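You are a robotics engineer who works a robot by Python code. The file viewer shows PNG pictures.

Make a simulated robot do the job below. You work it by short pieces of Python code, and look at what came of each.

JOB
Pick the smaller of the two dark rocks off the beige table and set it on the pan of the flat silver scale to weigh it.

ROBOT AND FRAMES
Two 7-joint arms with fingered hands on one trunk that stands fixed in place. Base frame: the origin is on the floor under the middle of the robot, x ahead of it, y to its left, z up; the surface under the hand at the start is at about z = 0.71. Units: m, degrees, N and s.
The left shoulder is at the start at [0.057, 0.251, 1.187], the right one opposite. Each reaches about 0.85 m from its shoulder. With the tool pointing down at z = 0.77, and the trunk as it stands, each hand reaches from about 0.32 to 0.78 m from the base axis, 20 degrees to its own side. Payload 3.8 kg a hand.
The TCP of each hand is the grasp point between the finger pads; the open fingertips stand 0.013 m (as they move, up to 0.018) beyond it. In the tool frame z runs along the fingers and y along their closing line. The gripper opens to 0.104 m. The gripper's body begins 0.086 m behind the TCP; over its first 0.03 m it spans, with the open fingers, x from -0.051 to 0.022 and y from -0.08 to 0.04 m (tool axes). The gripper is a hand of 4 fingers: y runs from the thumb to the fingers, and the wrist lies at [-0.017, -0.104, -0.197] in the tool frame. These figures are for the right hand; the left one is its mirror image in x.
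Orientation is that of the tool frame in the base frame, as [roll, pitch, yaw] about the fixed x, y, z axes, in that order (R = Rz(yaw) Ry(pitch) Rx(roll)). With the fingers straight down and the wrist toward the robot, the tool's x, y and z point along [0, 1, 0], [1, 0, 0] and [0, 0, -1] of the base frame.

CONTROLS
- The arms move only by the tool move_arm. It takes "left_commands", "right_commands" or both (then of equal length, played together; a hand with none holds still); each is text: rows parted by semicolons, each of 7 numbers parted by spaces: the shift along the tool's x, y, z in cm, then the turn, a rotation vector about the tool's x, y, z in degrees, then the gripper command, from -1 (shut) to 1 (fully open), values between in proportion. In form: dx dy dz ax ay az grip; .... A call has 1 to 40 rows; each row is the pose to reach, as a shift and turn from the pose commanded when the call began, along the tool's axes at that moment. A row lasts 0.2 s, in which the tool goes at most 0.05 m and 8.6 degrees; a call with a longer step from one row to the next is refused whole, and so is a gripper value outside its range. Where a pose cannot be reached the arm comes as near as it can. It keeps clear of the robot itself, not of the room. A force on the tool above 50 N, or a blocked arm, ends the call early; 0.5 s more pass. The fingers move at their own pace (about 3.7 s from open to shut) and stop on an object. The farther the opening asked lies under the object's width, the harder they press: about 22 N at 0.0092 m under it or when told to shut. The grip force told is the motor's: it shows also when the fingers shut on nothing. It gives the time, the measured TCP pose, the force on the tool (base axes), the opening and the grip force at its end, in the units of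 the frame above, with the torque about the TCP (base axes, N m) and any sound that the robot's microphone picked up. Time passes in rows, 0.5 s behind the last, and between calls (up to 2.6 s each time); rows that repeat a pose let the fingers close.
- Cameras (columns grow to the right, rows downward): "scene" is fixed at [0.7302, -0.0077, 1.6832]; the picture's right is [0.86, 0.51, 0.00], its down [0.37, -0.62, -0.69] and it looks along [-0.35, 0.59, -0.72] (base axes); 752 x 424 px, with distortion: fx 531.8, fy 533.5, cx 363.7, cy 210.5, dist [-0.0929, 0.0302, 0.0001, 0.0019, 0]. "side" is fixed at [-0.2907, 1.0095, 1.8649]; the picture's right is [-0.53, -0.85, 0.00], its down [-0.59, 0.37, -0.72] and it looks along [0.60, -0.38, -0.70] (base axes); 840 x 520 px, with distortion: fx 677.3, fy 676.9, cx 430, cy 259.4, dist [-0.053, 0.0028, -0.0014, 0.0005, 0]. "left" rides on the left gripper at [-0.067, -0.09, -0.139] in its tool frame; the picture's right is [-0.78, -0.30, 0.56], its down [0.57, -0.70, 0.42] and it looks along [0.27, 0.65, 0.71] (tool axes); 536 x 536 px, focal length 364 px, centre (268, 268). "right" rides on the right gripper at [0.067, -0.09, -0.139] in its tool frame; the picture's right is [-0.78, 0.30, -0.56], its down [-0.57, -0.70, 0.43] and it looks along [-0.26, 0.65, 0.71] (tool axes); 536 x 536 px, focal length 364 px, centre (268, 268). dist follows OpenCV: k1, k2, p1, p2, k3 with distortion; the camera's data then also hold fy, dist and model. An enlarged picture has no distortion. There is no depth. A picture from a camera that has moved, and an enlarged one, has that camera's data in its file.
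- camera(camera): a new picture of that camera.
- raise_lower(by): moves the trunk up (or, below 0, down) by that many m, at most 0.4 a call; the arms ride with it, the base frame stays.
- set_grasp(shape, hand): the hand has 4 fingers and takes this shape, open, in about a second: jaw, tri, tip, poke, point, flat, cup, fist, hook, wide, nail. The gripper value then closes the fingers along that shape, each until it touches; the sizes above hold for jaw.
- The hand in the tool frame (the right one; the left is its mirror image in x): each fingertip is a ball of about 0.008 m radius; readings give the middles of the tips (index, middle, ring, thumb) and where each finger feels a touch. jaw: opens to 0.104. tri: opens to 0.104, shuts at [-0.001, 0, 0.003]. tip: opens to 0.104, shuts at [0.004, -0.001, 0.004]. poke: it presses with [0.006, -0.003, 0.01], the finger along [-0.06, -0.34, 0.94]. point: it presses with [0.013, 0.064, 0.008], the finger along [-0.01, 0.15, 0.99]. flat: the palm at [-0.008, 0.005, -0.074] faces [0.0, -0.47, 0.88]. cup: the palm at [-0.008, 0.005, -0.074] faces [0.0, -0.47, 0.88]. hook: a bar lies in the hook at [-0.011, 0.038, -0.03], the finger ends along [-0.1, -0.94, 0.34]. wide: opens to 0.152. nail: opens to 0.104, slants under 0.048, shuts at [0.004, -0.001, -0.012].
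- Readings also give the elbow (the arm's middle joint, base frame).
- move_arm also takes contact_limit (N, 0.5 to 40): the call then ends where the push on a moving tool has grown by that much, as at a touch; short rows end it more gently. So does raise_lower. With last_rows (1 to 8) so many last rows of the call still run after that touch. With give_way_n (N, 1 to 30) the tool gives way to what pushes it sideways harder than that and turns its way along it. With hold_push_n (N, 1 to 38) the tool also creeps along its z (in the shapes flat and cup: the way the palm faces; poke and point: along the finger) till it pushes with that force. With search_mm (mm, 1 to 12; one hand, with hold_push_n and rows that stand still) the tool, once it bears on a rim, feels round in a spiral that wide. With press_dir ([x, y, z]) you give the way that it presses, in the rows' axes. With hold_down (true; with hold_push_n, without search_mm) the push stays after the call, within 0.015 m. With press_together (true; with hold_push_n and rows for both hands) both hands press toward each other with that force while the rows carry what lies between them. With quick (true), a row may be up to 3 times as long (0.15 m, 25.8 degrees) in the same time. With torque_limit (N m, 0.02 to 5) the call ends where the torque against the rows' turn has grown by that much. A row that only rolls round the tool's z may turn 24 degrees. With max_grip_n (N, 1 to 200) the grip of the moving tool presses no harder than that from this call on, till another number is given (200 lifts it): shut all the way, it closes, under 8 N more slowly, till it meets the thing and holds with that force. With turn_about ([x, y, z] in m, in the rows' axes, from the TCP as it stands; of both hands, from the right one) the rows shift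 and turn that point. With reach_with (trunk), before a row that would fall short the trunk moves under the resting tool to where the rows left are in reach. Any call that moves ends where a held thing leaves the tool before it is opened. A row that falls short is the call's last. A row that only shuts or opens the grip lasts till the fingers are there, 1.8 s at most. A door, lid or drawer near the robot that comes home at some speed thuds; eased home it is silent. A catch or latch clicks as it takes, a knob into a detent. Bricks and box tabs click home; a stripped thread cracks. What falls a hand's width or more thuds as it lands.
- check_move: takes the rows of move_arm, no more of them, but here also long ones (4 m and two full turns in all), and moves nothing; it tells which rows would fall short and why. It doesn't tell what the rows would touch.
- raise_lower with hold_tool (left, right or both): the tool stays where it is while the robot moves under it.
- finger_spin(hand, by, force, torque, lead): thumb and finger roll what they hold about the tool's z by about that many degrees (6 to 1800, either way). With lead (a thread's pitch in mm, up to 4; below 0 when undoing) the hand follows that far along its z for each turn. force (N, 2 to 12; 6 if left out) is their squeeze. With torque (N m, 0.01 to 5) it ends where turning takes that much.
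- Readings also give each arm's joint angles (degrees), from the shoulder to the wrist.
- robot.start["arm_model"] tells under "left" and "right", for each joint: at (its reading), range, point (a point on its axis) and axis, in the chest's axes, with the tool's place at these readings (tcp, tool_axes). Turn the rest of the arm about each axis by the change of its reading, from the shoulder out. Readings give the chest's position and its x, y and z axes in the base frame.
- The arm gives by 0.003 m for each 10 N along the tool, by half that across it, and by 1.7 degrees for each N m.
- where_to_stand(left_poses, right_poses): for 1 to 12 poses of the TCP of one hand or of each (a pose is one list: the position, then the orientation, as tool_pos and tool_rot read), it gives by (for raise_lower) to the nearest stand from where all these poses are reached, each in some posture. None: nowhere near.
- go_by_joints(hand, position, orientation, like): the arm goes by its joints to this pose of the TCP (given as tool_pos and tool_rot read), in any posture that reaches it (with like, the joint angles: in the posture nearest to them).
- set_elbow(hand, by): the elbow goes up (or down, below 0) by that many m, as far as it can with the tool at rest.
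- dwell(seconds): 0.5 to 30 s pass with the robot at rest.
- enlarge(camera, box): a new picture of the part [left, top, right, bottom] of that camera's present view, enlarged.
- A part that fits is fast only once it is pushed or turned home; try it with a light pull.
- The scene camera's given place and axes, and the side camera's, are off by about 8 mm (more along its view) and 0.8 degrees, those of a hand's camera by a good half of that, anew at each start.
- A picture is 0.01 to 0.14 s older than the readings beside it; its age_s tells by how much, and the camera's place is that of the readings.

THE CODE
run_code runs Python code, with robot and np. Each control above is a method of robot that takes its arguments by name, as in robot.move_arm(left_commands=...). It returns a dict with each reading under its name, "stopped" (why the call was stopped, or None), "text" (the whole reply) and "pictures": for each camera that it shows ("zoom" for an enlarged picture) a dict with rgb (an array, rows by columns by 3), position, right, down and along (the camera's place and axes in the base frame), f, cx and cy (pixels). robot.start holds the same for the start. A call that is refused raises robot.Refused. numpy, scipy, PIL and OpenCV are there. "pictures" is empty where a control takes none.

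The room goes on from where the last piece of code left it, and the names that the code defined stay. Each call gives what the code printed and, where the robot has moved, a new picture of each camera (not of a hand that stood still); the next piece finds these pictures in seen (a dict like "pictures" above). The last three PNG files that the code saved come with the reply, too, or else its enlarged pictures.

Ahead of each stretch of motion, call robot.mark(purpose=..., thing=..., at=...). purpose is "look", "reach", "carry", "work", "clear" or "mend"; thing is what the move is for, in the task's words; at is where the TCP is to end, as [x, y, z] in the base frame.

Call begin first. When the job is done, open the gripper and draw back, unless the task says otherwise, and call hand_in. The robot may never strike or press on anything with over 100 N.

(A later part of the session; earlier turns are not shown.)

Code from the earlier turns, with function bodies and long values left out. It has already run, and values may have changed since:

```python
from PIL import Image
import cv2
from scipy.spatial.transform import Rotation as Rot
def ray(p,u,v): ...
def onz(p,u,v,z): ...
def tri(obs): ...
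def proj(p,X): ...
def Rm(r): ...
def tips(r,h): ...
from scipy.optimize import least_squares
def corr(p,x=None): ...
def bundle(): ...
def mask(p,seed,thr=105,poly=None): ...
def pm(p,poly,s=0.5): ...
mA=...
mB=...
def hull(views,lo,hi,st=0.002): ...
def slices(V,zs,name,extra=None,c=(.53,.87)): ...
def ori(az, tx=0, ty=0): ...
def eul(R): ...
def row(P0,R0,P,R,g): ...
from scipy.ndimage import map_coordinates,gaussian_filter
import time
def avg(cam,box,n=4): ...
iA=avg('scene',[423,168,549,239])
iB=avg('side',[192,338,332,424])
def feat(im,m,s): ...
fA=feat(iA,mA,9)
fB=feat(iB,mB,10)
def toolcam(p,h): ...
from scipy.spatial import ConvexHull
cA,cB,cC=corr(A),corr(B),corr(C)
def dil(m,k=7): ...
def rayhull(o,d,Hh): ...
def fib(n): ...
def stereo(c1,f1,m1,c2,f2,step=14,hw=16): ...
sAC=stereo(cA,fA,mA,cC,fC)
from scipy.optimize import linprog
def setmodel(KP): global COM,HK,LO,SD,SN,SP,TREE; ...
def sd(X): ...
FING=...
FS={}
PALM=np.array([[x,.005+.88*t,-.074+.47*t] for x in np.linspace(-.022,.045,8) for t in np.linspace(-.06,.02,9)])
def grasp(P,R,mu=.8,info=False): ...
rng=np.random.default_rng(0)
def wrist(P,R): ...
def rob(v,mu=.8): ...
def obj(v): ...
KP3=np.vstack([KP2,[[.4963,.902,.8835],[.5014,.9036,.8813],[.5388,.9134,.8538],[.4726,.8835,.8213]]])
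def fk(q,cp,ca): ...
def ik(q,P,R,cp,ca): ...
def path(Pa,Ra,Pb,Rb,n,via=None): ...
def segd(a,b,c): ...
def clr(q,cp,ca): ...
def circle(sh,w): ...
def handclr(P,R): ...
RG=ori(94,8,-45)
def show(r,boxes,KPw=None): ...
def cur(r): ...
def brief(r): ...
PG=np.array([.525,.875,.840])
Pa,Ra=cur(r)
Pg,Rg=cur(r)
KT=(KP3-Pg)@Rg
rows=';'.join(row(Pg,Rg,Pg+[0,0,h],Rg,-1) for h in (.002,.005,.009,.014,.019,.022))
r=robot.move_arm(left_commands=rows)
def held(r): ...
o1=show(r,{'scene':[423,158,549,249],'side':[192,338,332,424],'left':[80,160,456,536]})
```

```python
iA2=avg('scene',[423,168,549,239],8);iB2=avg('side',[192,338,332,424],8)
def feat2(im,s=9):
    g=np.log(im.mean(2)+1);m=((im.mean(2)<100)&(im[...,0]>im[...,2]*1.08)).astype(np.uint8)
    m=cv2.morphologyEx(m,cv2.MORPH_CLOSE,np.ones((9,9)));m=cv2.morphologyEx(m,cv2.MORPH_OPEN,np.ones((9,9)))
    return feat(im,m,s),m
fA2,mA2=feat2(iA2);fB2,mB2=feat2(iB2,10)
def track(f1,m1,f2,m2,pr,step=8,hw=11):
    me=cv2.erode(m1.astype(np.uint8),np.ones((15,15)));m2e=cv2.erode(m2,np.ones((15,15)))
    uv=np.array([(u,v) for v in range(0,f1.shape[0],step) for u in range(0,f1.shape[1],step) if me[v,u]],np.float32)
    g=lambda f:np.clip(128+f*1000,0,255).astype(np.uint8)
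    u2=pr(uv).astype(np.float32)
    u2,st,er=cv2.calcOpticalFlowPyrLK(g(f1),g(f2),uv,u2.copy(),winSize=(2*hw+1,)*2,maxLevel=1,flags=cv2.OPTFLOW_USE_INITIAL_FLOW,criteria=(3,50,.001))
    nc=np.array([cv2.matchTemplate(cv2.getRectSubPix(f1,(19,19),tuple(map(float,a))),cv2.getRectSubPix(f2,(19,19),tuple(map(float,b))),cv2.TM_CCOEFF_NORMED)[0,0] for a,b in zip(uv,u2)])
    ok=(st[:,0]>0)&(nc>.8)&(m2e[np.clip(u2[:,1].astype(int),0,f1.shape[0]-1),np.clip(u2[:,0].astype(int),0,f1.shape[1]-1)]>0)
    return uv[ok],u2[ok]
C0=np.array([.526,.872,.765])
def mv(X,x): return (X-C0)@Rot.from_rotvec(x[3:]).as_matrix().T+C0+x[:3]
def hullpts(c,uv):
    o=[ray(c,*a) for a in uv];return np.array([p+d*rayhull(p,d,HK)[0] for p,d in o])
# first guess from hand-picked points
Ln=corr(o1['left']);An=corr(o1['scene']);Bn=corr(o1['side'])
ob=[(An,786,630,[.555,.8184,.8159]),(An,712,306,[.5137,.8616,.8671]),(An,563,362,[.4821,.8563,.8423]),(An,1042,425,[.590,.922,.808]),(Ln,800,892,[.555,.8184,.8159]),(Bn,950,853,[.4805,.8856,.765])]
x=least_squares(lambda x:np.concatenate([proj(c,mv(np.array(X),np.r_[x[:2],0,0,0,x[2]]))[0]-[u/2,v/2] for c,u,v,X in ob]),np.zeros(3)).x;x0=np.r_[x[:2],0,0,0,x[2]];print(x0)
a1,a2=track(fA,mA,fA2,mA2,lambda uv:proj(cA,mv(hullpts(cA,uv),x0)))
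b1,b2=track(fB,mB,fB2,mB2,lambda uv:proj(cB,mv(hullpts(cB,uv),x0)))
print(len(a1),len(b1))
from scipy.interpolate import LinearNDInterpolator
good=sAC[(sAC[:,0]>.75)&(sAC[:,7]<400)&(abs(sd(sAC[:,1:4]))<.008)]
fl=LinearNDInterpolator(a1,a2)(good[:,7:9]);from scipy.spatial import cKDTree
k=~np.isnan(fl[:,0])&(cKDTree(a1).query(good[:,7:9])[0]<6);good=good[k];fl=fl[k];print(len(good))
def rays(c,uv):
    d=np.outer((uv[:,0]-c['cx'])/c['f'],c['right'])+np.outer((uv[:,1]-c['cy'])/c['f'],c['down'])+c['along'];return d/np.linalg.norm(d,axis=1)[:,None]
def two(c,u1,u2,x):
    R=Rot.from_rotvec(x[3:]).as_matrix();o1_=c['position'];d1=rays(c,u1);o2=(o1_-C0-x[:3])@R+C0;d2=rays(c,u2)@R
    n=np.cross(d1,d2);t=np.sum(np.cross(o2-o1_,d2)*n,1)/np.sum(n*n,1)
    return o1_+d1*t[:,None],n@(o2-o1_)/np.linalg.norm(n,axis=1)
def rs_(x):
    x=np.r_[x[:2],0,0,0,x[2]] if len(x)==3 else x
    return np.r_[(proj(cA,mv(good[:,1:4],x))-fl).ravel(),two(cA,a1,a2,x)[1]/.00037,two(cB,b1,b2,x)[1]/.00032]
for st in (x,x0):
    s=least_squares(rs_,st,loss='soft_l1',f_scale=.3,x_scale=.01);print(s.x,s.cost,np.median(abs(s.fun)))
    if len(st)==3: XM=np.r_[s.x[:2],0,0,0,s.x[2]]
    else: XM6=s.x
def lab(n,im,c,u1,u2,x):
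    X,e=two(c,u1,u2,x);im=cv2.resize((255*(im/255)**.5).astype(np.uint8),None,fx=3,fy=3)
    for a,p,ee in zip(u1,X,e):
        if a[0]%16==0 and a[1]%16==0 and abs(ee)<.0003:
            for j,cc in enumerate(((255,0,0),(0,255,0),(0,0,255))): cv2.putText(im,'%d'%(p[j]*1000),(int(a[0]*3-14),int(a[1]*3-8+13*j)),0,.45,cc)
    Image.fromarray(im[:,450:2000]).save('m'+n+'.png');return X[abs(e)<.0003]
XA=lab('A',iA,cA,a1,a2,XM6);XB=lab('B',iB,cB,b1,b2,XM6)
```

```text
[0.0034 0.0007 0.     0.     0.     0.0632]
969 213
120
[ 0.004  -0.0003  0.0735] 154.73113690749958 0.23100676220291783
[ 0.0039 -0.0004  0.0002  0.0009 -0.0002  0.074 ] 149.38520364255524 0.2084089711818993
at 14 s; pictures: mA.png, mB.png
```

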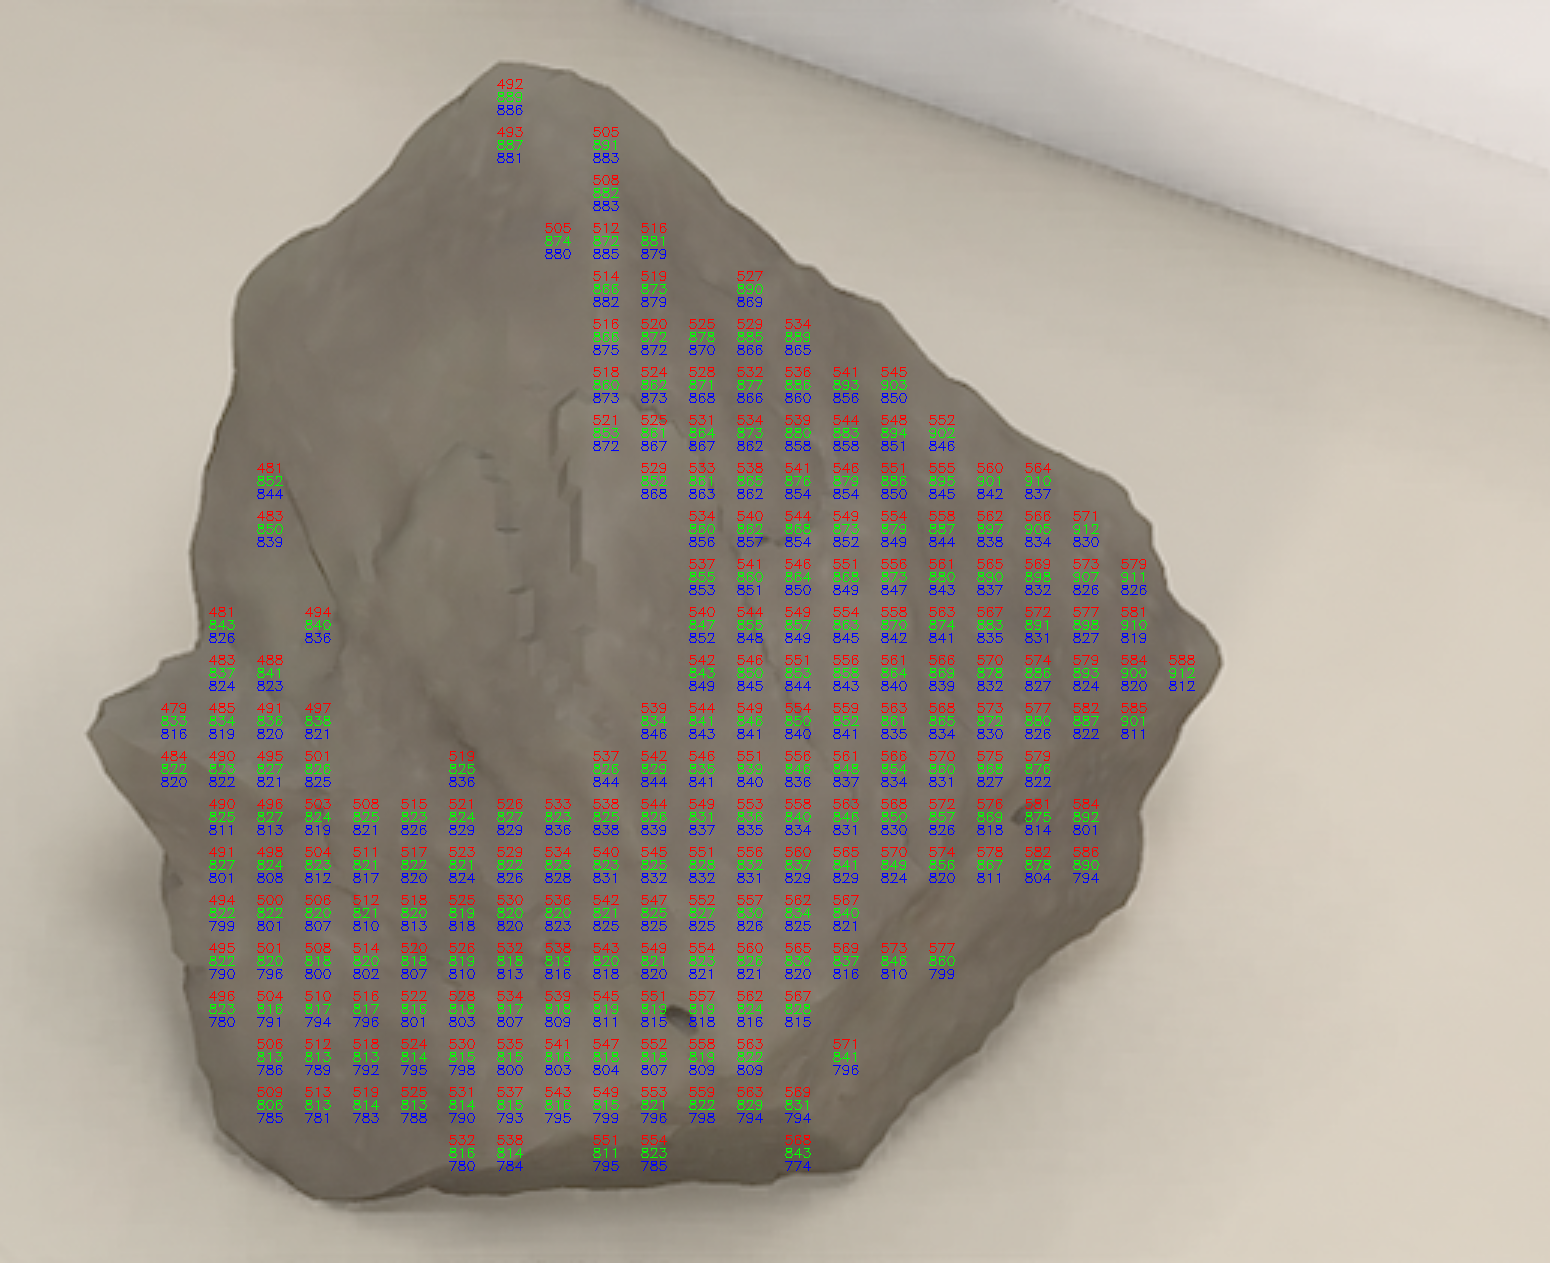

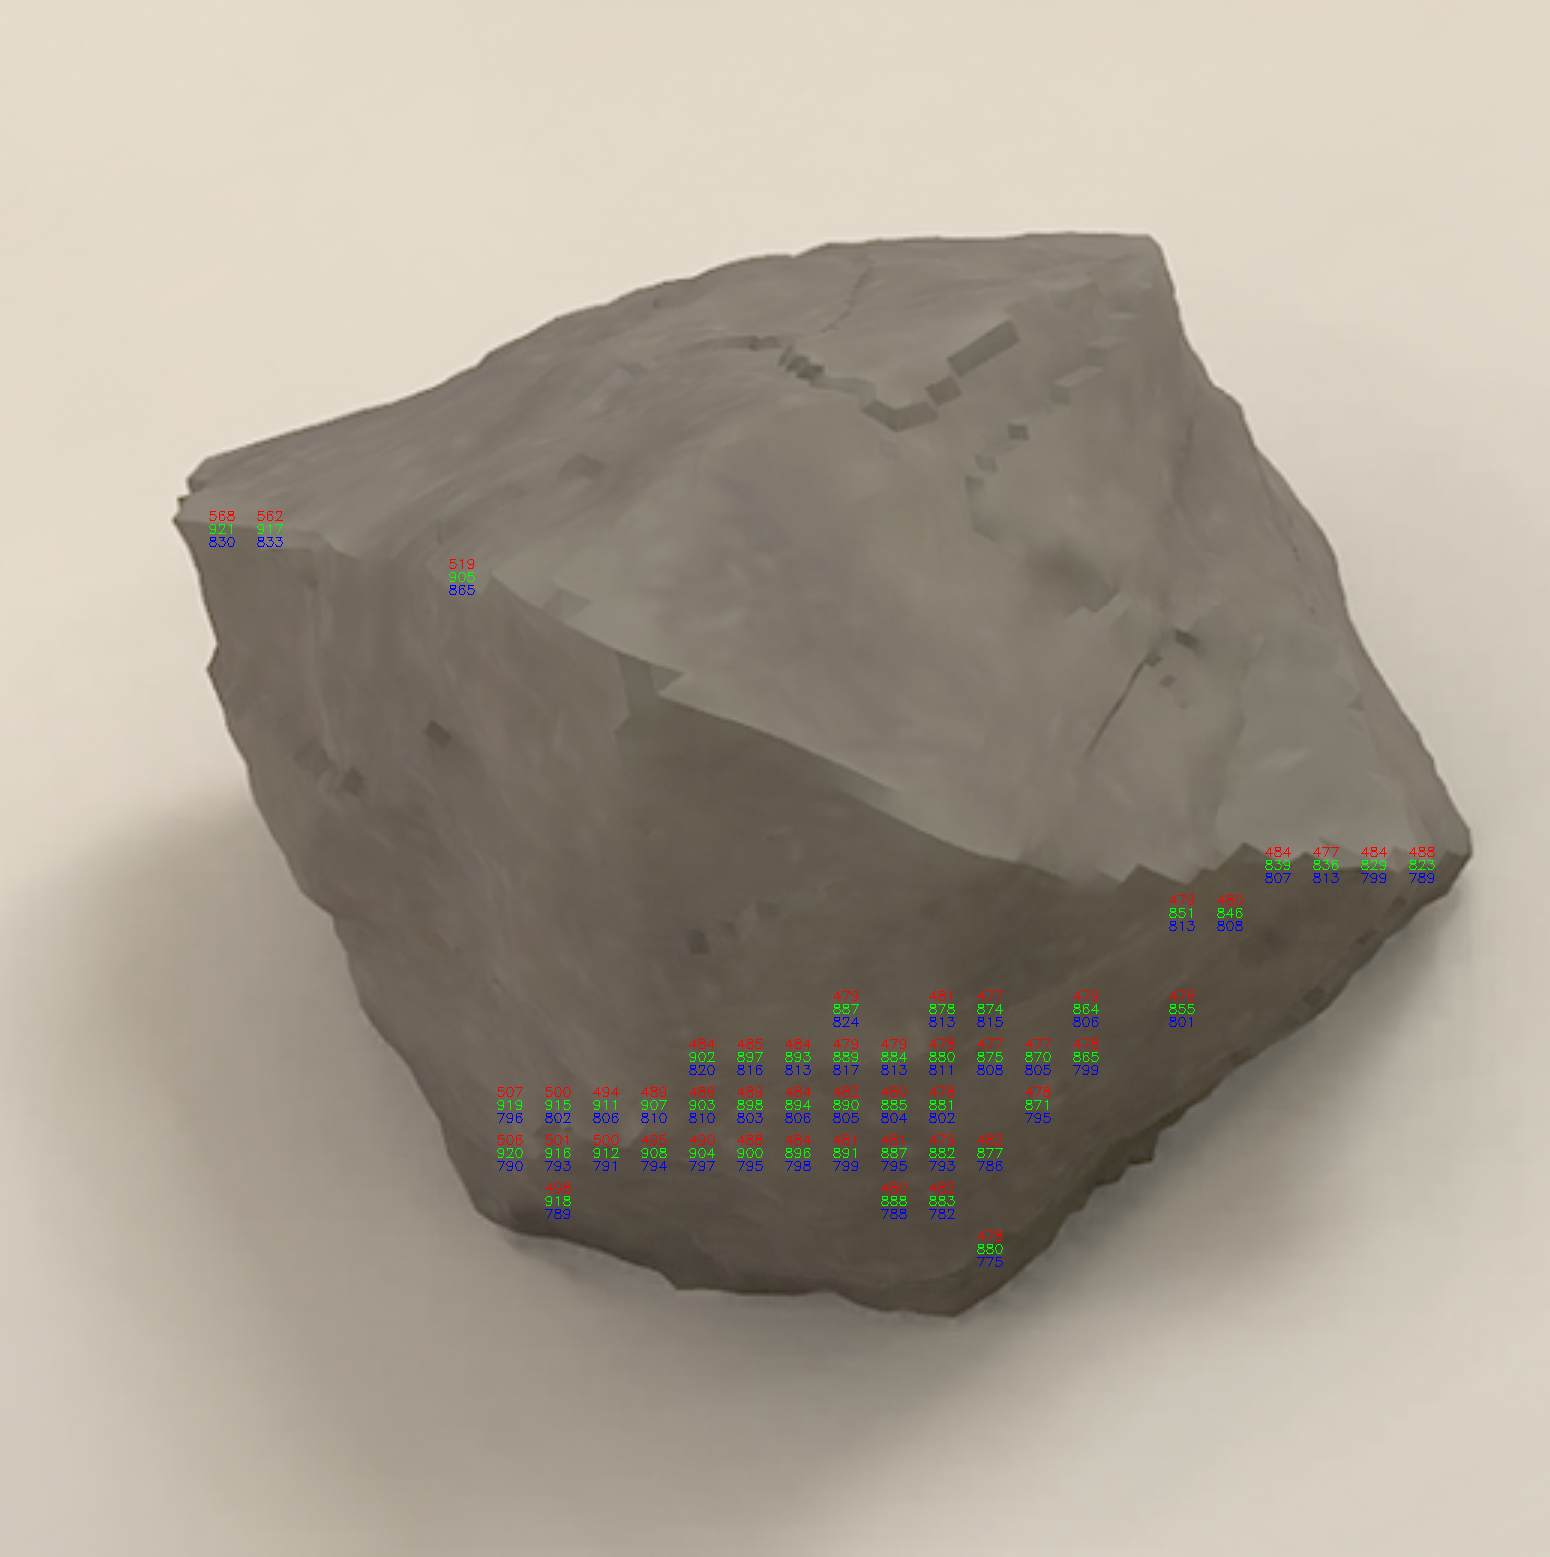

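```python
KP4=np.array([[486,898,881],[496,902,883],[501,903,881],[509,882,880],[520,870,872],[529,853,862],[533,835,853],[537,826,844],[546,826,838],[564,819,813],[560,820,823],[533,823,836],
[533,814,792],[514,812,767],[507,812,780],[470,826,816],[467,872,852],[477,886,868],[470,858,830],[539,913,854],[572,924,828],[590,920,808],[579,912,826],
[560,868,843],[567,835,821],[573,856,825],[579,876,822],[584,900,819],[569,831,794],[577,860,799],[586,890,794],[574,840,780],[588,905,781],[581,882,778],[559,822,798],[555,826,783],[538,816,784],[568,843,775],
[560,860,765],[575,905,765],[521,924,768],[499,910,767],[480,886,765],[488,859,765],[507,920,792],[494,911,806],[484,900,820],[476,884,821],[478,882,793],[476,855,801],[560,925,785],[535,925,795],[535,828,765],[494,821,790]])/1000
KW=mv(KP4,XM)+[0,.002,0];setmodel(KW)
FING['i']=(FING['i'][0],[.0095,.009,.008,.0075],1);FING['m']=(FING['m'][0],[.0095,.009,.008,.0075],1);FING['r']=(FING['r'][0],[.0095,.009,.008,.0075],1);FING['t']=(FING['t'][0],[.013,.0105,.0085,.0075],-1)
ANG=np.radians(np.arange(-17,28,.75))
for k,(J,rr,s_) in FING.items():
    J=np.array(J);t=np.r_[np.linspace(0,1,8)[:-1],np.linspace(1,2,7)[:-1],np.linspace(2,3,6)]
    Pp=np.c_[[np.interp(t,range(4),J[:,i]) for i in range(3)]].T
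    FS[k]=(np.array([J[0]+(Pp-J[0])@Rot.from_euler('x',s_*a).as_matrix().T for a in ANG]),np.interp(t,range(4),rr),J[0],s_)
def contacts(P,R,info=False):
    pc=sd(P+PALM@R.T).min()
    if pc<.001 and not info: return None
    cs=[]
    for k in 'timr':
        Q,rr,K,s=FS[k]
        W=P+Q@R.T;d=sd(W)-rr;dm=d.min(1)
        if dm[0]<.001 and not info: return None
        i=np.argmax(dm<0) if (dm<0).any() else len(dm)-1
        tb=(W[:i+1,:,2]-rr).min()-.765
        if tb<.001 and not info: return None
        if (dm<0).any():
            j=d[i].argmin();X=W[i,j]
            n=sd(X+np.eye(3)*.001)-sd(X-np.eye(3)*.001)
            if 0<j<len(rr)-1:
                tt=W[i,j+1]-W[i,j-1];tt/=np.linalg.norm(tt);n-=tt*(n@tt)
            n/=np.linalg.norm(n)
            cs.append((k,X-n*rr[j],n,P+R@K,s*R[:,0],j,np.degrees(ANG[i]),dm[0],tb))
        elif k=='t': return None
    if info:
        print(' palm',round(pc,4))
        for c in cs: print(' ',c[0],c[1],c[2].round(2),'seg',c[5],'ang %.1f clear %.3f table %.3f'%c[6:9])
    return cs if len(cs)>1 else None
def cap(cs,mu):
    if not cs: return 0
    cols=[];tq=[];own=[]
    for k,X,n,K,ax,*_ in cs:
        a=np.cross(n,[.03,.02,1]);a/=np.linalg.norm(a);b=np.cross(n,a);th=np.arange(8)*np.pi/4
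        f=np.vstack([-n+mu*(np.outer(np.cos(th),a)+np.outer(np.sin(th),b)),-n,-n]);m=np.cross(X-COM,f);m[8]+=.003*n;m[9]-=.003*n
        cols.append(np.c_[f,m*20]);tq.append(np.cross(X-K,f)@ax/(.095 if k=='t' else .082));own+=[k]*10
    Aeq=np.vstack(cols+[[0,0,-1,0,0,0]]).T;tq=np.r_[np.concatenate(tq),0];own=np.array(own+['w'])
    Au=[tq*(own=='t'),tq*(own!='t')]+[tq*(own==k) for k in 'imr']+[1.*(own=='t'),1.*np.isin(own,list('imr'))]
    s=linprog(-1.*(own=='w'),Au,[24,24,10,10,10,30,30],Aeq,np.zeros(6))
    return -s.fun if s.success else 0
def grasp(P,R,mu=.7,info=False): return cap(contacts(P,R,info),mu)
print('first grasp',[grasp(mv(Pg,XM),Rot.from_rotvec(XM[3:]).as_matrix()@Rg,m) for m in (.5,.7,1.)])
import os;print(os.cpu_count())
def reachd(P,R): return min(np.linalg.norm(wrist(P,R)-[.058+.27*b,.251,1.187-b]) for b in (.1,.15,.2,.25))
res=[];t=time.time()
while time.time()-t<80:
    o=(rng.uniform(-180,180),rng.uniform(-35,60),rng.uniform(-85,85));R=ori(*o)
    P=COM+R@[rng.uniform(-.028,.015),rng.uniform(-.008,.008),rng.uniform(-.035,.01)]
    if wrist(P,R)[2]<.82: continue
    q=grasp(P,R)
    if q>0: res.append((q,*o,*P,reachd(P,R)))
res=np.array(sorted(res,reverse=True));print(len(res));print(res[:25]);print(res[res[:,-1]<.61][:25])
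```

```text
0.0007999990000000006 [0.5303 0.874  0.8099] 64657
first grasp [6.311738274176691, 13.262428479573764, 24.225339085854728]
2
12012
[[  31.3745  113.0495   18.6755   57.3569    0.5345    0.8707    0.8175    0.8232]
 [  30.5261  -47.8808   -5.9474  -61.5307    0.5171    0.8686    0.8272    0.9327]
 [  28.8987  -21.7054   33.8933  -45.3645    0.5266    0.8604    0.8159    0.8699]
 [  26.746   -53.082    10.2964  -57.1693    0.5227    0.8623    0.8277    0.9361]
 [  26.0638  -52.2823    1.3307  -72.5179    0.5229    0.8662    0.8299    0.9523]
 [  25.9046  107.7321   25.2302   48.8859    0.5413    0.8657    0.8184    0.7828]
 [  25.8315  139.0288  -14.4528   45.5938    0.5429    0.8742    0.8023    0.8743]
 [  25.4498  100.1371   20.9735   60.068     0.5405    0.8738    0.8216    0.7919]
 [  25.0994 -155.9985   22.8024   41.2717    0.5236    0.8998    0.81      0.9577]
 [  25.0334 -153.3966   25.1139   63.5603    0.5321    0.8945    0.8269    0.9712]
 [  24.9278  105.5229   20.8586   54.1729    0.5484    0.8772    0.8064    0.805 ]
 [  24.8307 -150.6238   23.0246   68.5579    0.532     0.8962    0.8268    0.9684]
 [  24.7863  144.7948   -8.0827   68.9328    0.5326    0.874     0.8108    0.9241]
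 [  24.7161 -151.1446   24.2148   72.5252    0.5257    0.894     0.826     0.9652]
 [  24.5662  122.9555   -3.6433   47.9526    0.5389    0.8857    0.7939    0.8541]
 [  24.4669  109.0367   18.2925   70.9154    0.5363    0.8819    0.8129    0.8492]
 [  24.1806  121.2932   16.7159   37.1285    0.5424    0.8776    0.8266    0.8057]
 [  24.0462  123.3008   -2.1696   57.7923    0.5352    0.8823    0.8015    0.8708]
 [  23.9763 -127.9548    4.2079   74.3488    0.5181    0.8729    0.7871    0.8838]
 [  23.9742  108.0634   20.8531   55.898     0.5417    0.8842    0.8054    0.8176]
 [  23.9271  105.8746   26.0276   44.5663    0.5378    0.8772    0.8176    0.7686]
 [  23.7832  109.4662   30.5454   48.796     0.535     0.8603    0.8204    0.7782]
 [  23.7729   68.701    43.0695  -20.7258    0.515     0.8702    0.8301    0.5255]
 [  23.7052 -145.5223    2.6469   77.8486    0.5251    0.8829    0.7985    0.9334]
 [  23.5206  145.4333  -10.6725   84.4258    0.5362    0.8723    0.8135    0.9451]]
[[ 23.7729  68.701   43.0695 -20.7258   0.515    0.8702   0.8301   0.5255]
 [ 23.1231 -32.8991   9.0017  62.3527   0.5375   0.8658   0.7867   0.5866]
 [ 22.8559 -27.0626   7.3516  45.7974   0.5234   0.8585   0.79     0.5944]
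 [ 21.7242 -30.1143   3.8762  52.9913   0.5264   0.8584   0.7885   0.5843]
 [ 21.6543 -33.3319  18.608   65.0722   0.5344   0.8713   0.7986   0.591 ]
 [ 20.8607 -32.9479  -6.6322  61.3843   0.5204   0.8597   0.7948   0.5685]
 [ 19.9448 -26.0821   2.3423  58.0561   0.5224   0.8604   0.793    0.5649]
 [ 19.9306  43.0207  46.5997 -17.5345   0.5119   0.8743   0.8281   0.5733]
 [ 19.9025 114.5631   1.0865 -61.5437   0.5247   0.8784   0.8301   0.5351]
 [ 19.6055 -25.399   -2.555   82.4829   0.5244   0.8627   0.7936   0.5392]
 [ 19.5854 121.354    1.7592 -73.3926   0.5312   0.8692   0.8156   0.5264]
 [ 19.1038 -44.0733   5.2437  80.8271   0.5207   0.8745   0.8103   0.5969]
 [ 18.9665 -29.4163  -3.3552  80.5948   0.5178   0.8591   0.7936   0.5413]
 [ 18.8466 -49.2807   0.2955  81.9699   0.525    0.8673   0.7927   0.6073]
 [ 18.7423 -41.4923   0.6195  57.7616   0.5196   0.8653   0.7867   0.6049]
 [ 18.6373 110.3706   0.9957 -81.0111   0.528    0.8658   0.8242   0.525 ]
 [ 18.5877 -48.3983   2.0175  80.4907   0.5221   0.8724   0.804    0.6082]
 [ 18.5256 -32.3641   0.0854  54.8597   0.5196   0.8614   0.7951   0.5837]
 [ 18.4423  70.0089  38.6643 -29.6613   0.5082   0.8547   0.8301   0.5188]
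 [ 18.2572 -31.2427   5.6375  64.7731   0.5241   0.8625   0.7874   0.569 ]
 [ 18.2531  60.4354  50.2836 -46.0786   0.5061   0.8545   0.8348   0.5728]
 [ 18.2087 -27.9886  17.9536  76.0316   0.5354   0.8712   0.8018   0.5651]
 [ 18.1738  90.5409   8.4045 -22.3364   0.5369   0.8736   0.8376   0.592 ]
 [ 18.0711  51.7666  45.8626 -34.7058   0.509    0.8643   0.8312   0.5797]
 [ 18.0255 120.3167  -8.6491 -64.4273   0.5263   0.8701   0.8165   0.5319]]
at 14 s; pictures: none, as the robot has not moved
```

```python
PE=np.vstack([np.zeros(3),np.eye(3)*.003,-np.eye(3)*.003])
def rob(v,mu=.7):
    R=ori(*v[:3]);q=[grasp(v[3:]+e,R,mu) for e in PE];return round(float(np.mean(q)),1),round(float(np.min(q)),1)
def camz(P,R): return (P+R@[-.067,-.09,-.139])[2]
def obj(v,free=False):
    R=ori(*v[:3]);w=wrist(v[3:],R);pen=(0 if free else max(0,reachd(v[3:],R)-.60)*500)+max(0,.83-w[2])*500+max(0,.80-camz(v[3:],R))*500
    if pen>5 or contacts(v[3:],R) is None: return -99
    a,b=rob(v);return .7*a+.3*b-pen
def opt(v,T,free=False):
    v=np.array(v,float);f=obj(v,free);t=time.time()
    while time.time()-t<T:
        u=v+rng.normal(size=6)*[5,4,5,.003,.003,.003]*rng.choice([.3,.7,1.5]);g=obj(u,free)
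        if g>f:v,f=u,g
    return v,f
def rep(v):
    v=np.array(v,float);R=ori(*v[:3]);print(v,'mu.5',rob(v,.5),'mu.7',rob(v),'mu1',rob(v,1.),'wrist',wrist(v[3:],R),'reach %.3f camz %.3f'%(reachd(v[3:],R),camz(v[3:],R)));contacts(v[3:],R,True)
best=[]
for v in ([68.7,43,-20.7,.515,.8702,.8301],[-33,9,62,.5375,.8658,.789],[-27,7,46,.5234,.8585,.79],[114.5,1,-61.5,.5247,.8784,.8301],[43,46.6,-17.5,.512,.8743,.828],[-33,18.6,65,.5344,.8713,.7986]):
    v,f=opt(v,15);best.append(v);rep(v)
```

```text
[ 70.1908  42.7471 -23.4519   0.5191   0.8708   0.8313] mu.5 (10.5, 5.6) mu.7 (23.4, 21.7) mu1 (31.9, 30.6) wrist [0.3647 0.7197 0.8884] reach 0.528 camz 0.883
 palm 0.0221
  t [0.4918 0.8198 0.8033] [-0.27 -0.95 -0.16] seg 13 ang -11.8 clear 0.007 table 0.009
  i [0.515  0.8788 0.8776] [0.58 0.02 0.81] seg 7 ang 3.2 clear 0.012 table 0.096
  m [0.5279 0.9115 0.8614] [-0.    0.9   0.45] seg 18 ang 1.0 clear 0.015 table 0.092
  r [0.5067 0.9108 0.8394] [-0.27  0.95  0.16] seg 18 ang 16.8 clear 0.012 table 0.068
[-31.6867   2.2831  53.1562   0.5239   0.8563   0.7892] mu.5 (15.6, 14.6) mu.7 (22.9, 22.3) mu1 (31.6, 30.8) wrist [0.3536 0.7882 0.9167] reach 0.584 camz 0.815
 palm 0.0184
  t [0.48   0.8776 0.7935] [-0.98  0.06 -0.18] seg 15 ang 0.2 clear 0.010 table 0.014
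  i [0.5521 0.82   0.7933] [ 0.41 -0.89 -0.19] seg 11 ang 1.0 clear 0.016 table 0.007
  m [0.5746 0.8333 0.7989] [ 0.91 -0.42 -0.05] seg 18 ang -2.8 clear 0.015 table 0.026
  r [0.5748 0.846  0.8189] [ 0.96 -0.22  0.16] seg 17 ang 2.5 clear 0.017 table 0.046
[-29.1544  -0.0575  49.5021   0.5179   0.8589   0.7872] mu.5 (14.7, 11.6) mu.7 (22.7, 22.0) mu1 (31.5, 30.2) wrist [0.3596 0.7883 0.9282] reach 0.586 camz 0.827
 palm 0.0142
  t [0.4804 0.8793 0.7906] [-0.99  0.08 -0.15] seg 16 ang 4.8 clear 0.011 table 0.013
  i [0.5526 0.8202 0.7916] [ 0.36 -0.92 -0.17] seg 11 ang -4.2 clear 0.011 table 0.005
  m [0.5754 0.8351 0.7964] [ 0.8  -0.57 -0.17] seg 18 ang -7.3 clear 0.010 table 0.023
  r [0.5744 0.8423 0.8192] [ 0.96 -0.19  0.21] seg 15 ang -2.8 clear 0.011 table 0.042
[118.9001   2.6241 -66.5297   0.5291   0.883    0.8251] mu.5 (10.9, 10.5) mu.7 (21.4, 20.6) mu1 (34.7, 33.5) wrist [0.4165 0.699  0.8831] reach 0.537 camz 0.938
 palm 0.005
  t [0.5376 0.8256 0.8336] [ 0.08 -0.98  0.19] seg 12 ang -8.8 clear 0.010 table 0.051
  i [0.4883 0.8988 0.8533] [-0.75  0.66  0.04] seg 6 ang -0.5 clear 0.008 table 0.065
  m [0.5112 0.9164 0.8138] [-0.26  0.95  0.16] seg 18 ang 10.0 clear 0.015 table 0.043
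  r [0.5028 0.9152 0.7939] [-0.69  0.71 -0.1 ] seg 18 ang 9.2 clear 0.025 table 0.021
[ 45.6652  51.5279 -18.1809   0.5152   0.8742   0.8386] mu.5 (0.0, -0.0) mu.7 (20.6, 19.4) mu1 (28.8, 26.8) wrist [0.3149 0.7804 0.8703] reach 0.566 camz 0.863
 palm 0.0216
  t [0.4786 0.8379 0.8047] [-0.9  -0.17 -0.4 ] seg 13 ang -9.5 clear 0.009 table 0.006
  i [0.5201 0.8759 0.8746] [ 0.49 -0.05  0.87] seg 10 ang 10.8 clear 0.020 table 0.098
  m [0.5307 0.9039 0.8622] [0.55 0.18 0.82] seg 18 ang 9.2 clear 0.025 table 0.096
  r [0.5169 0.9117 0.8495] [-0.21  0.96  0.19] seg 18 ang 20.5 clear 0.016 table 0.078
[-26.9272  -2.5731  49.3322   0.5138   0.8582   0.7901] mu.5 (14.8, 10.2) mu.7 (22.7, 22.0) mu1 (31.2, 30.1) wrist [0.3642 0.779  0.9359] reach 0.579 camz 0.834
 palm 0.0166
  t [0.4793 0.8791 0.7928] [-0.99  0.06 -0.14] seg 17 ang 7.0 clear 0.013 table 0.017
  i [0.5513 0.8197 0.7926] [ 0.38 -0.91 -0.17] seg 11 ang -5.8 clear 0.010 table 0.005
  m [0.5751 0.8346 0.7973] [ 0.77 -0.61 -0.21] seg 18 ang -9.5 clear 0.009 table 0.023
  r [0.575  0.8437 0.8182] [ 0.96 -0.22  0.16] seg 16 ang -5.0 clear 0.011 table 0.042
at 14 s; pictures: none, as the robot has not moved
```

```python
def mkgrid():
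    global G4
    g=np.gradient(gaussian_filter(SD,.6),.002);G4=np.stack([SD,*g],-1).astype(np.float32).reshape(-1,4)
mkgrid()
def look(X):
    u=np.clip((X-LO)/.002,0,129);i=np.rint(u).astype(np.int32);g=G4[(i[...,0]*130+i[...,1])*130+i[...,2]]
    n=g[...,1:];d=g[...,0]+np.einsum('...i,...i',n,(u-i)*.002)
    return d,n/(np.linalg.norm(n,axis=-1,keepdims=True)+1e-9)
IDX=[2,5,7,9,11,13,15,18]
def simcap(Vs,mus,steps=900,Wmax=45,klat=1.):
    ok=[];Q0=[];PS=[];AX=[];AY=[];KK=[]
    for v in Vs:
        P=np.array(v[3:]);R=ori(*v[:3]);cs=contacts(P,R);ok.append(cs is not None)
        if cs is None: continue
        an={c[0]:c[6] for c in cs};q=[];ax=[];ay=[];kk=[]
        for k in 'timr':
            Q,rr,K,s=FS[k];i=np.argmin(abs(np.degrees(ANG)-an.get(k,10)));q.append((Q[i][IDX]-K)@R.T);kk.append(P+R@K);ax.append(s*R[:,0])
            a=np.cross(q[-1][-1],ax[-1]);ay.append(a/np.linalg.norm(a))
        Q0.append(q);AX.append(ax);AY.append(ay);KK.append(kk);PS.append(P+PALM[[3,6,8,30,33,35,66,69,71]]@R.T)
    ok=np.array(ok);out=np.zeros(len(Vs))
    if not ok.any(): return out
    Q0,AX,AY,KK,PS=map(np.array,(Q0,AX,AY,KK,PS));N=len(Q0);mu=np.broadcast_to(mus,len(Vs))[ok][:,None]
    rad=np.r_[np.concatenate([FS[k][1][IDX] for k in 'timr']),np.zeros(9)]
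    L=np.array([.1,.086,.086,.086]);kq=np.array([1600,1000,1000,1000])*L*L;tg=np.array([.0145,.0078,.0078,.0078])/L
    th=np.zeros((N,4,2));thd=th.copy();x=np.zeros((N,3));vv=x.copy();w=x.copy();Rr=np.tile(np.eye(3),(N,1,1));ft=np.zeros((N,41,3));Xp=None;fail=np.full(N,float(Wmax));dt=.004
    for it in range(steps):
        sq=min(1,it/80);W=max(0,(it-120)/(steps-120))*Wmax
        rv=(AX*th[...,:1]+AY*th[...,1:])[:,:,None];c1=np.cross(rv,Q0);Qw=Q0+c1+.5*np.cross(rv,c1)
        X=np.concatenate([(KK[:,:,None]+Qw).reshape(N,32,3),PS],1);rel=X-(COM+x)[:,None];Xl=rel@Rr
        d,n=look(Xl+COM);fn=np.maximum(rad-d,0)*7000
        if Xp is not None: ft+=7000*(Xl-Xp+np.cross((w[:,None]@Rr)*dt,n)*rad[:,None])
        Xp=Xl;ft-=n*np.sum(ft*n,-1,keepdims=True);ft*=np.minimum(1,mu*fn/(np.linalg.norm(ft,axis=-1)+1e-9))[...,None]
        Rt=Rr.transpose(0,2,1);f=(ft-n*fn[...,None])@Rt;off=-(n*rad[:,None])@Rt
        vv+=dt*((f.sum(1)-[0,0,W])/1.5-25*vv);w+=dt*(np.cross(rel+off,f).sum(1)/.004-25*w);x+=dt*vv;Rr=Rot.from_rotvec(w*dt).as_matrix()@Rr
        m=-np.cross(Qw+off[:,:32].reshape(N,4,8,3),f[:,:32].reshape(N,4,8,3)).sum(2)
        tq=np.stack([np.sum(m*AX,-1)+kq*(tg*sq-th[...,0]),np.sum(m*AY,-1)-klat*kq*th[...,1]],-1)
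        thd+=dt*(tq/(.4*L*L)[:,None]-60*thd);th+=dt*thd
        bad=(np.linalg.norm(x,axis=1)>.022)|(np.trace(Rr,axis1=1,axis2=2)<1+2*np.cos(.5));fail=np.where(bad,np.minimum(fail,W),fail)
    out[ok]=fail;return out
V1=[98.2,8,-44.5,*mv(Pg,XM)]
cand=[V1]+best+[r_[1:7] for r_ in res[:5]]
t=time.time()
o=simcap([v for v in cand for m in range(4)],np.tile([.5,.7,.9,1.1],len(cand))).reshape(-1,4);print(time.time()-t)
for v,a in zip(cand,o):print(np.array(v),a.round(1))
rr_=res[res[:,-1]<.605][:600];t=time.time()
o=simcap(rr_[:,1:7],.7);print(time.time()-t);i=np.argsort(-o);print(np.c_[o,rr_][i[:30]]);pool=np.c_[o,rr_[:,1:7]]
```

```text
0.617286205291748
[ 98.2      8.     -44.5      0.5279   0.8752   0.8409] [ 8.4 14.5 19.4 23.9]
[ 70.1908  42.7471 -23.4519   0.5191   0.8708   0.8313] [ 9.5 19.  22.7 25.9]
[-31.6867   2.2831  53.1562   0.5239   0.8563   0.7892] [16.8 20.9 23.7 25.6]
[-29.1544  -0.0575  49.5021   0.5179   0.8589   0.7872] [17.4 21.1 24.7 28. ]
[118.9001   2.6241 -66.5297   0.5291   0.883    0.8251] [11.4 19.7 27.6 35.1]
[ 45.6652  51.5279 -18.1809   0.5152   0.8742   0.8386] [ 4.3 14.2 19.4 21.6]
[-26.9272  -2.5731  49.3322   0.5138   0.8582   0.7901] [16.6 20.2 23.3 26.5]
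[113.0495  18.6755  57.3569   0.5345   0.8707   0.8175] [20.4 26.7 31.8 36.6]
[-47.8808  -5.9474 -61.5307   0.5171   0.8686   0.8272] [ 8.2 18.6 27.5 32.2]
[-21.7054  33.8933 -45.3645   0.5266   0.8604   0.8159] [14.1 21.1 28.1 34.6]
[-53.082   10.2964 -57.1693   0.5227   0.8623   0.8277] [16.2 18.5 24.2 30. ]
[-52.2823   1.3307 -72.5179   0.5229   0.8662   0.8299] [16.4 21.6 25.9 29.5]
5.560190916061401
[[ 25.1538   9.9838 133.3346  33.5463 -57.6466   0.5362   0.8608   0.8393   0.548 ]
 [ 23.8846  19.6055 -25.399   -2.555   82.4829   0.5244   0.8627   0.7936   0.5392]
 [ 22.6154  13.6572 139.0025  31.9646 -63.9262   0.5355   0.8579   0.8392   0.5517]
 [ 21.4615  13.0764 139.9     24.5073 -54.4683   0.5309   0.8613   0.8369   0.5627]
 [ 21.4038  14.3003 140.3836  30.9435 -62.5463   0.5315   0.8621   0.834    0.5569]
 [ 21.2885  15.2972 158.1353  29.2834 -69.8406   0.5316   0.8579   0.826    0.5993]
 [ 21.1731  12.7792 129.584   38.3265 -46.9948   0.5439   0.8687   0.8366   0.567 ]
 [ 21.1154  16.3629 -15.8702  -3.6298  83.7565   0.525    0.8664   0.7908   0.5297]
 [ 21.0577  21.7242 -30.1143   3.8762  52.9913   0.5264   0.8584   0.7885   0.5843]
 [ 21.0577  12.9931 -26.0574  10.7473  73.4027   0.5355   0.859    0.7863   0.5514]
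 [ 20.8846  23.1231 -32.8991   9.0017  62.3527   0.5375   0.8658   0.7867   0.5866]
 [ 20.8269  15.8888 -23.7927   2.3116  83.0888   0.527    0.8603   0.8024   0.5353]
 [ 20.7692  13.4328 -23.2052   8.9415  80.4542   0.5255   0.862    0.7951   0.5392]
 [ 20.7692  15.0731 -34.6808   7.0621  77.3897   0.5307   0.8628   0.7847   0.5693]
 [ 20.5962  14.6277 -24.4359   2.7797  82.8532   0.5308   0.8611   0.7958   0.5401]
 [ 20.5385  22.8559 -27.0626   7.3516  45.7974   0.5234   0.8585   0.79     0.5944]
 [ 20.3077  23.7729  68.701   43.0695 -20.7258   0.515    0.8702   0.8301   0.5255]
 [ 20.3077  16.1504 -33.6701   5.8486  80.6897   0.5263   0.8537   0.7966   0.5528]
 [ 20.1346  18.7423 -41.4923   0.6195  57.7616   0.5196   0.8653   0.7867   0.6049]
 [ 20.0769  14.0915 -36.4455  -8.0393  82.3145   0.5342   0.8747   0.7979   0.5746]
 [ 19.7308  18.2531  60.4354  50.2836 -46.0786   0.5061   0.8545   0.8348   0.5728]
 [ 19.7308  13.8514 -28.8282  -2.4507  73.3488   0.5254   0.8666   0.7925   0.5544]
 [ 19.6731  11.5828 -21.3444   0.2181  75.5944   0.529    0.8512   0.7917   0.5282]
 [ 19.2115  13.5087 113.8381  -1.4769 -80.3621   0.5364   0.8783   0.8293   0.536 ]
 [ 19.1538  18.0208 113.7773 -12.4638 -77.906    0.5386   0.8755   0.8233   0.5365]
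 [ 19.1538  13.0119 -39.9724   8.4015  65.9551   0.5301   0.8726   0.7871   0.604 ]
 [ 19.0962   7.8127  69.5954  28.0801  16.3476   0.5295   0.867    0.8062   0.5725]
 [ 19.0962  18.6373 110.3706   0.9957 -81.0111   0.528    0.8658   0.8242   0.525 ]
 [ 18.8077  18.2572 -31.2427   5.6375  64.7731   0.5241   0.8625   0.7874   0.569 ]
 [ 18.75    17.1785 -11.8113   3.3678  82.3134   0.519    0.8494   0.7872   0.511 ]]
at 14 s; pictures: none, as the robot has not moved
```

```python
def score(Vs,n=8):
    E_=rng.normal(size=(n,6))*[1.2,1,1,.002,.002,.0015];mus=np.resize([.55,.75,.95,.7],n)
    o=simcap([v+e for v in Vs for e in E_],np.tile(mus,len(Vs)),steps=600).reshape(-1,n)
    pen=[]
    for v in Vs:
        R=ori(*v[:3]);w=wrist(v[3:],R);pen.append(max(0,reachd(v[3:],R)-.595)*500+max(0,.835-w[2])*500+max(0,.805-camz(v[3:],R))*500)
    return o.mean(1)-pen
def cem(v,T):
    pop=np.array([v],float);t=time.time()
    while time.time()-t<T:
        new=[]
        for _ in range(400):
            u=pop[rng.integers(len(pop))]+rng.normal(size=6)*[5,4,5,.003,.003,.003]*rng.choice([.4,1,1.6])
            if len(pop)>2 and rng.random()<.5:u=u+.6*(pop[rng.integers(len(pop))]-pop[rng.integers(len(pop))])
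            if contacts(u[3:],ori(*u[:3])) is not None:new.append(u)
            if len(new)>=16:break
        al=np.vstack([pop,new]);s=score(al);i=np.argsort(-s)[:4];pop=al[i]
    return pop[0],s[i[0]]
b2=[]
for v in ([133.3,33.5,-57.6,.5362,.8608,.8393],[158,29,-70,.5316,.8579,.826],best[2],best[3]):
    v,f=cem(v,26);b2.append(v);print(round(f,1),simcap([v]*4,np.array([.5,.7,.9,1.1])).round(1));rep(v)
```

```text
29.4 [18.3 27.9 38.4 45. ]
[138.5195  29.5258 -63.6386   0.5306   0.8696   0.838 ] mu.5 (1.6, -0.0) mu.7 (18.2, 12.6) mu1 (27.6, 21.0) wrist [0.5032 0.6481 0.8496] reach 0.555 camz 0.900
 palm 0.0207
  t [0.5669 0.823  0.8119] [ 0.4  -0.9  -0.16] seg 15 ang -10.2 clear 0.010 table 0.028
  i [0.4885 0.8959 0.8802] [-0.32  0.04  0.95] seg 13 ang -13.2 clear 0.003 table 0.115
  m [0.4796 0.882  0.8679] [-0.88  0.4   0.28] seg 10 ang -1.2 clear 0.013 table 0.086
  r [0.4854 0.8962 0.8327] [-0.86  0.5   0.05] seg 18 ang 7.8 clear 0.016 table 0.061
25.0 [12.3 21.1 28.4 35.5]
[152.1617  34.6323 -62.528    0.5268   0.8668   0.8323] mu.5 (3.3, 0.9) mu.7 (13.4, 10.5) mu1 (19.7, 16.1) wrist [0.5553 0.6452 0.8355] reach 0.592 camz 0.883
 palm 0.0268
  t [0.5669 0.8223 0.8107] [ 0.47 -0.82 -0.33] seg 12 ang -12.5 clear 0.005 table 0.015
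  i [0.4872 0.895  0.8791] [-0.81 -0.08  0.59] seg 18 ang -10.2 clear 0.010 table 0.111
  m [0.4779 0.8804 0.864 ] [-0.88  0.48  0.06] seg 15 ang -2.8 clear 0.013 table 0.087
  r [0.4775 0.8801 0.8317] [-0.91  0.41 -0.06] seg 18 ang 9.2 clear 0.018 table 0.059
23.5 [17.5 21.5 25.3 28.7]
[-31.3437  -0.3087  50.1381   0.5214   0.862    0.7885] mu.5 (13.5, 6.4) mu.7 (20.2, 12.0) mu1 (28.6, 18.1) wrist [0.3602 0.7959 0.9284] reach 0.593 camz 0.827
 palm 0.0128
  t [0.4795 0.8788 0.7968] [-0.99  0.09 -0.1 ] seg 14 ang 1.8 clear 0.009 table 0.015
  i [0.5524 0.8195 0.795 ] [ 0.34 -0.93 -0.13] seg 10 ang -5.8 clear 0.010 table 0.006
  m [0.5709 0.8237 0.8132] [ 0.46 -0.86 -0.22] seg 11 ang -6.5 clear 0.011 table 0.023
  r [0.5752 0.8451 0.8199] [ 0.96 -0.21  0.17] seg 15 ang -0.5 clear 0.011 table 0.042
23.4 [13.8 21.5 28.1 34.2]
[116.0628  -4.0324 -78.2755   0.5313   0.881    0.8195] mu.5 (6.2, 3.6) mu.7 (15.7, 13.5) mu1 (26.4, 23.2) wrist [0.3998 0.703  0.8501] reach 0.536 camz 0.919
 palm 0.0048
  t [0.5292 0.8249 0.8308] [ 0.   -0.97  0.23] seg 11 ang -8.0 clear 0.009 table 0.053
  i [0.491  0.903  0.8344] [-0.7   0.72  0.03] seg 7 ang 0.2 clear 0.012 table 0.054
  m [0.515  0.9197 0.8035] [-0.26  0.95  0.17] seg 18 ang 6.2 clear 0.019 table 0.032
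  r [0.51   0.9188 0.7821] [-0.58  0.79 -0.17] seg 18 ang 4.8 clear 0.024 table 0.008
at 14 s; pictures: none, as the robot has not moved
```

```python
MODELS=[(SD,G4,COM)]
for i in range(4):
    setmodel(KW+rng.normal(size=KW.shape)*.0018*[1,1,.7]-(KW-MODELS[0][2])*.012);mkgrid();MODELS.append((SD,G4,COM+rng.normal(size=3)*.002))
def use(i):
    global SD,G4,COM
    SD,G4,COM=MODELS[i]
cand=[np.array(V1),b2[0],b2[1],b2[2],b2[3],best[1],best[2],best[3],best[0],np.array([133.3,33.5,-57.6,.5362,.8608,.8393])]
T=[]
for i in range(5):
    use(i);T.append([simcap([v for v in cand for m in range(2)],np.tile([.6,.9],len(cand)),klat=k).reshape(-1,2) for k in (.4,1,2.5)])
use(0);T=np.array(T)
for j,v in enumerate(cand):
    print(v);print('   by model mu.6',T[:,1,j,0].round(),'mu.9',T[:,1,j,1].round(),' by klat',T[0,:,j,0].round(),T[0,:,j,1].round())
def draw(v,name):
    P=v[3:];R=ori(*v[:3]);cs=contacts(P,R);an={c[0]:c[6] for c in cs};Hh=ConvexHull(KW);ims=[]
    for ex_,ey_ in (([1,0,0],[0,1,0]),([1,0,0],[0,0,1]),([0,1,0],[0,0,1]),(-R[:,1],R[:,2])):
        ex_=np.array(ex_,float);ey_=np.array(ey_,float);ez=np.cross(ex_,ey_);im=np.full((600,600,3),255,np.uint8)
        f=lambda X:np.round(np.c_[(np.atleast_2d(X)-COM)@ex_*2400+300,280-(np.atleast_2d(X)-COM)@ey_*2400]).astype(np.int32)
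        it=[(KW[s].mean(0)@ez,0,s,e) for s,e in zip(Hh.simplices,Hh.equations) if e[:3]@ez>0]
        for k,col in zip('timr',((255,0,0),(0,170,0),(0,0,255),(200,0,200))):
            Q,rr,K,s=FS[k];i=np.argmin(abs(np.degrees(ANG)-an.get(k,10)))
            it+=[(X@ez,1,X,(r_,col)) for X,r_ in zip(P+Q[i]@R.T,rr)]
        it+=[(X@ez,1,X,(.002,(0,0,0))) for X in P+PALM@R.T]
        for d,t_,a,b in sorted(it,key=lambda a:(a[1],a[0])):
            if t_==0: g=int(150+80*(b[:3]@(.6*ez+.5*ey_+.4*ex_)));cv2.fillPoly(im,[f(KW[a])],(g,g,g))
            else: cv2.circle(im,tuple(map(int,f(a)[0])),int(b[0]*2400),b[1],1)
        for c in cs: cv2.circle(im,tuple(map(int,f(c[1])[0])),4,(255,140,0),-1)
        cv2.circle(im,(300,280),4,(0,0,0),-1);ims.append(im)
    Image.fromarray(np.vstack([np.hstack(ims[:2]),np.hstack(ims[2:])])).save(name)
draw(b2[0],'g1.png');draw(best[2],'g2.png')
```

```text
0.0007763596111094909 [0.53   0.874  0.8098] 63990
0.000797809177678399 [0.5307 0.8744 0.8097] 64738
0.0007814163171758781 [0.5306 0.8739 0.8095] 61550
0.0007856283917944662 [0.5303 0.8735 0.8098] 65594
[ 98.2      8.     -44.5      0.5279   0.8752   0.8409]
   by model mu.6 [12. 13. 10. 11. 14.] mu.9 [19. 20. 20. 18. 21.]  by klat [11. 12. 10.] [18. 19. 19.]
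[138.5195  29.5258 -63.6386   0.5306   0.8696   0.838 ]
   by model mu.6 [22. 16. 14. 19. 22.] mu.9 [38. 31. 27. 20. 38.]  by klat [21. 22. 24.] [34. 38. 38.]
[152.1617  34.6323 -62.528    0.5268   0.8668   0.8323]
   by model mu.6 [17. 15. 14. 17. 15.] mu.9 [28. 24. 24. 24. 29.]  by klat [16. 17. 17.] [28. 28. 28.]
[-31.3437  -0.3087  50.1381   0.5214   0.862    0.7885]
   by model mu.6 [20. 18. 20. 18. 20.] mu.9 [25. 24. 25. 22. 26.]  by klat [17. 20. 21.] [20. 25. 28.]
[116.0628  -4.0324 -78.2755   0.5313   0.881    0.8195]
   by model mu.6 [18. 16. 17. 16. 16.] mu.9 [28. 27. 27. 26. 26.]  by klat [16. 18. 18.] [26. 28. 30.]
[-31.6867   2.2831  53.1562   0.5239   0.8563   0.7892]
   by model mu.6 [19. 20. 19. 17. 18.] mu.9 [24. 24. 24. 21. 23.]  by klat [16. 19. 20.] [19. 24. 26.]
[-29.1544  -0.0575  49.5021   0.5179   0.8589   0.7872]
   by model mu.6 [19. 20. 20. 18. 19.] mu.9 [25. 25. 26. 23. 24.]  by klat [16. 19. 21.] [19. 25. 28.]
[118.9001   2.6241 -66.5297   0.5291   0.883    0.8251]
   by model mu.6 [16. 15. 15. 13. 17.] mu.9 [28. 25. 26. 23. 28.]  by klat [14. 16. 16.] [26. 28. 28.]
[ 70.1908  42.7471 -23.4519   0.5191   0.8708   0.8313]
   by model mu.6 [15. 15. 17. 18. 16.] mu.9 [23. 20. 23. 23. 21.]  by klat [16. 15. 14.] [20. 23. 28.]
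[133.3     33.5    -57.6      0.5362   0.8608   0.8393]
   by model mu.6 [20. 11.  4. 22.  7.] mu.9 [33. 25. 16. 38. 21.]  by klat [17. 20. 21.] [30. 33. 37.]
at 14 s; pictures: g1.png, g2.png
```

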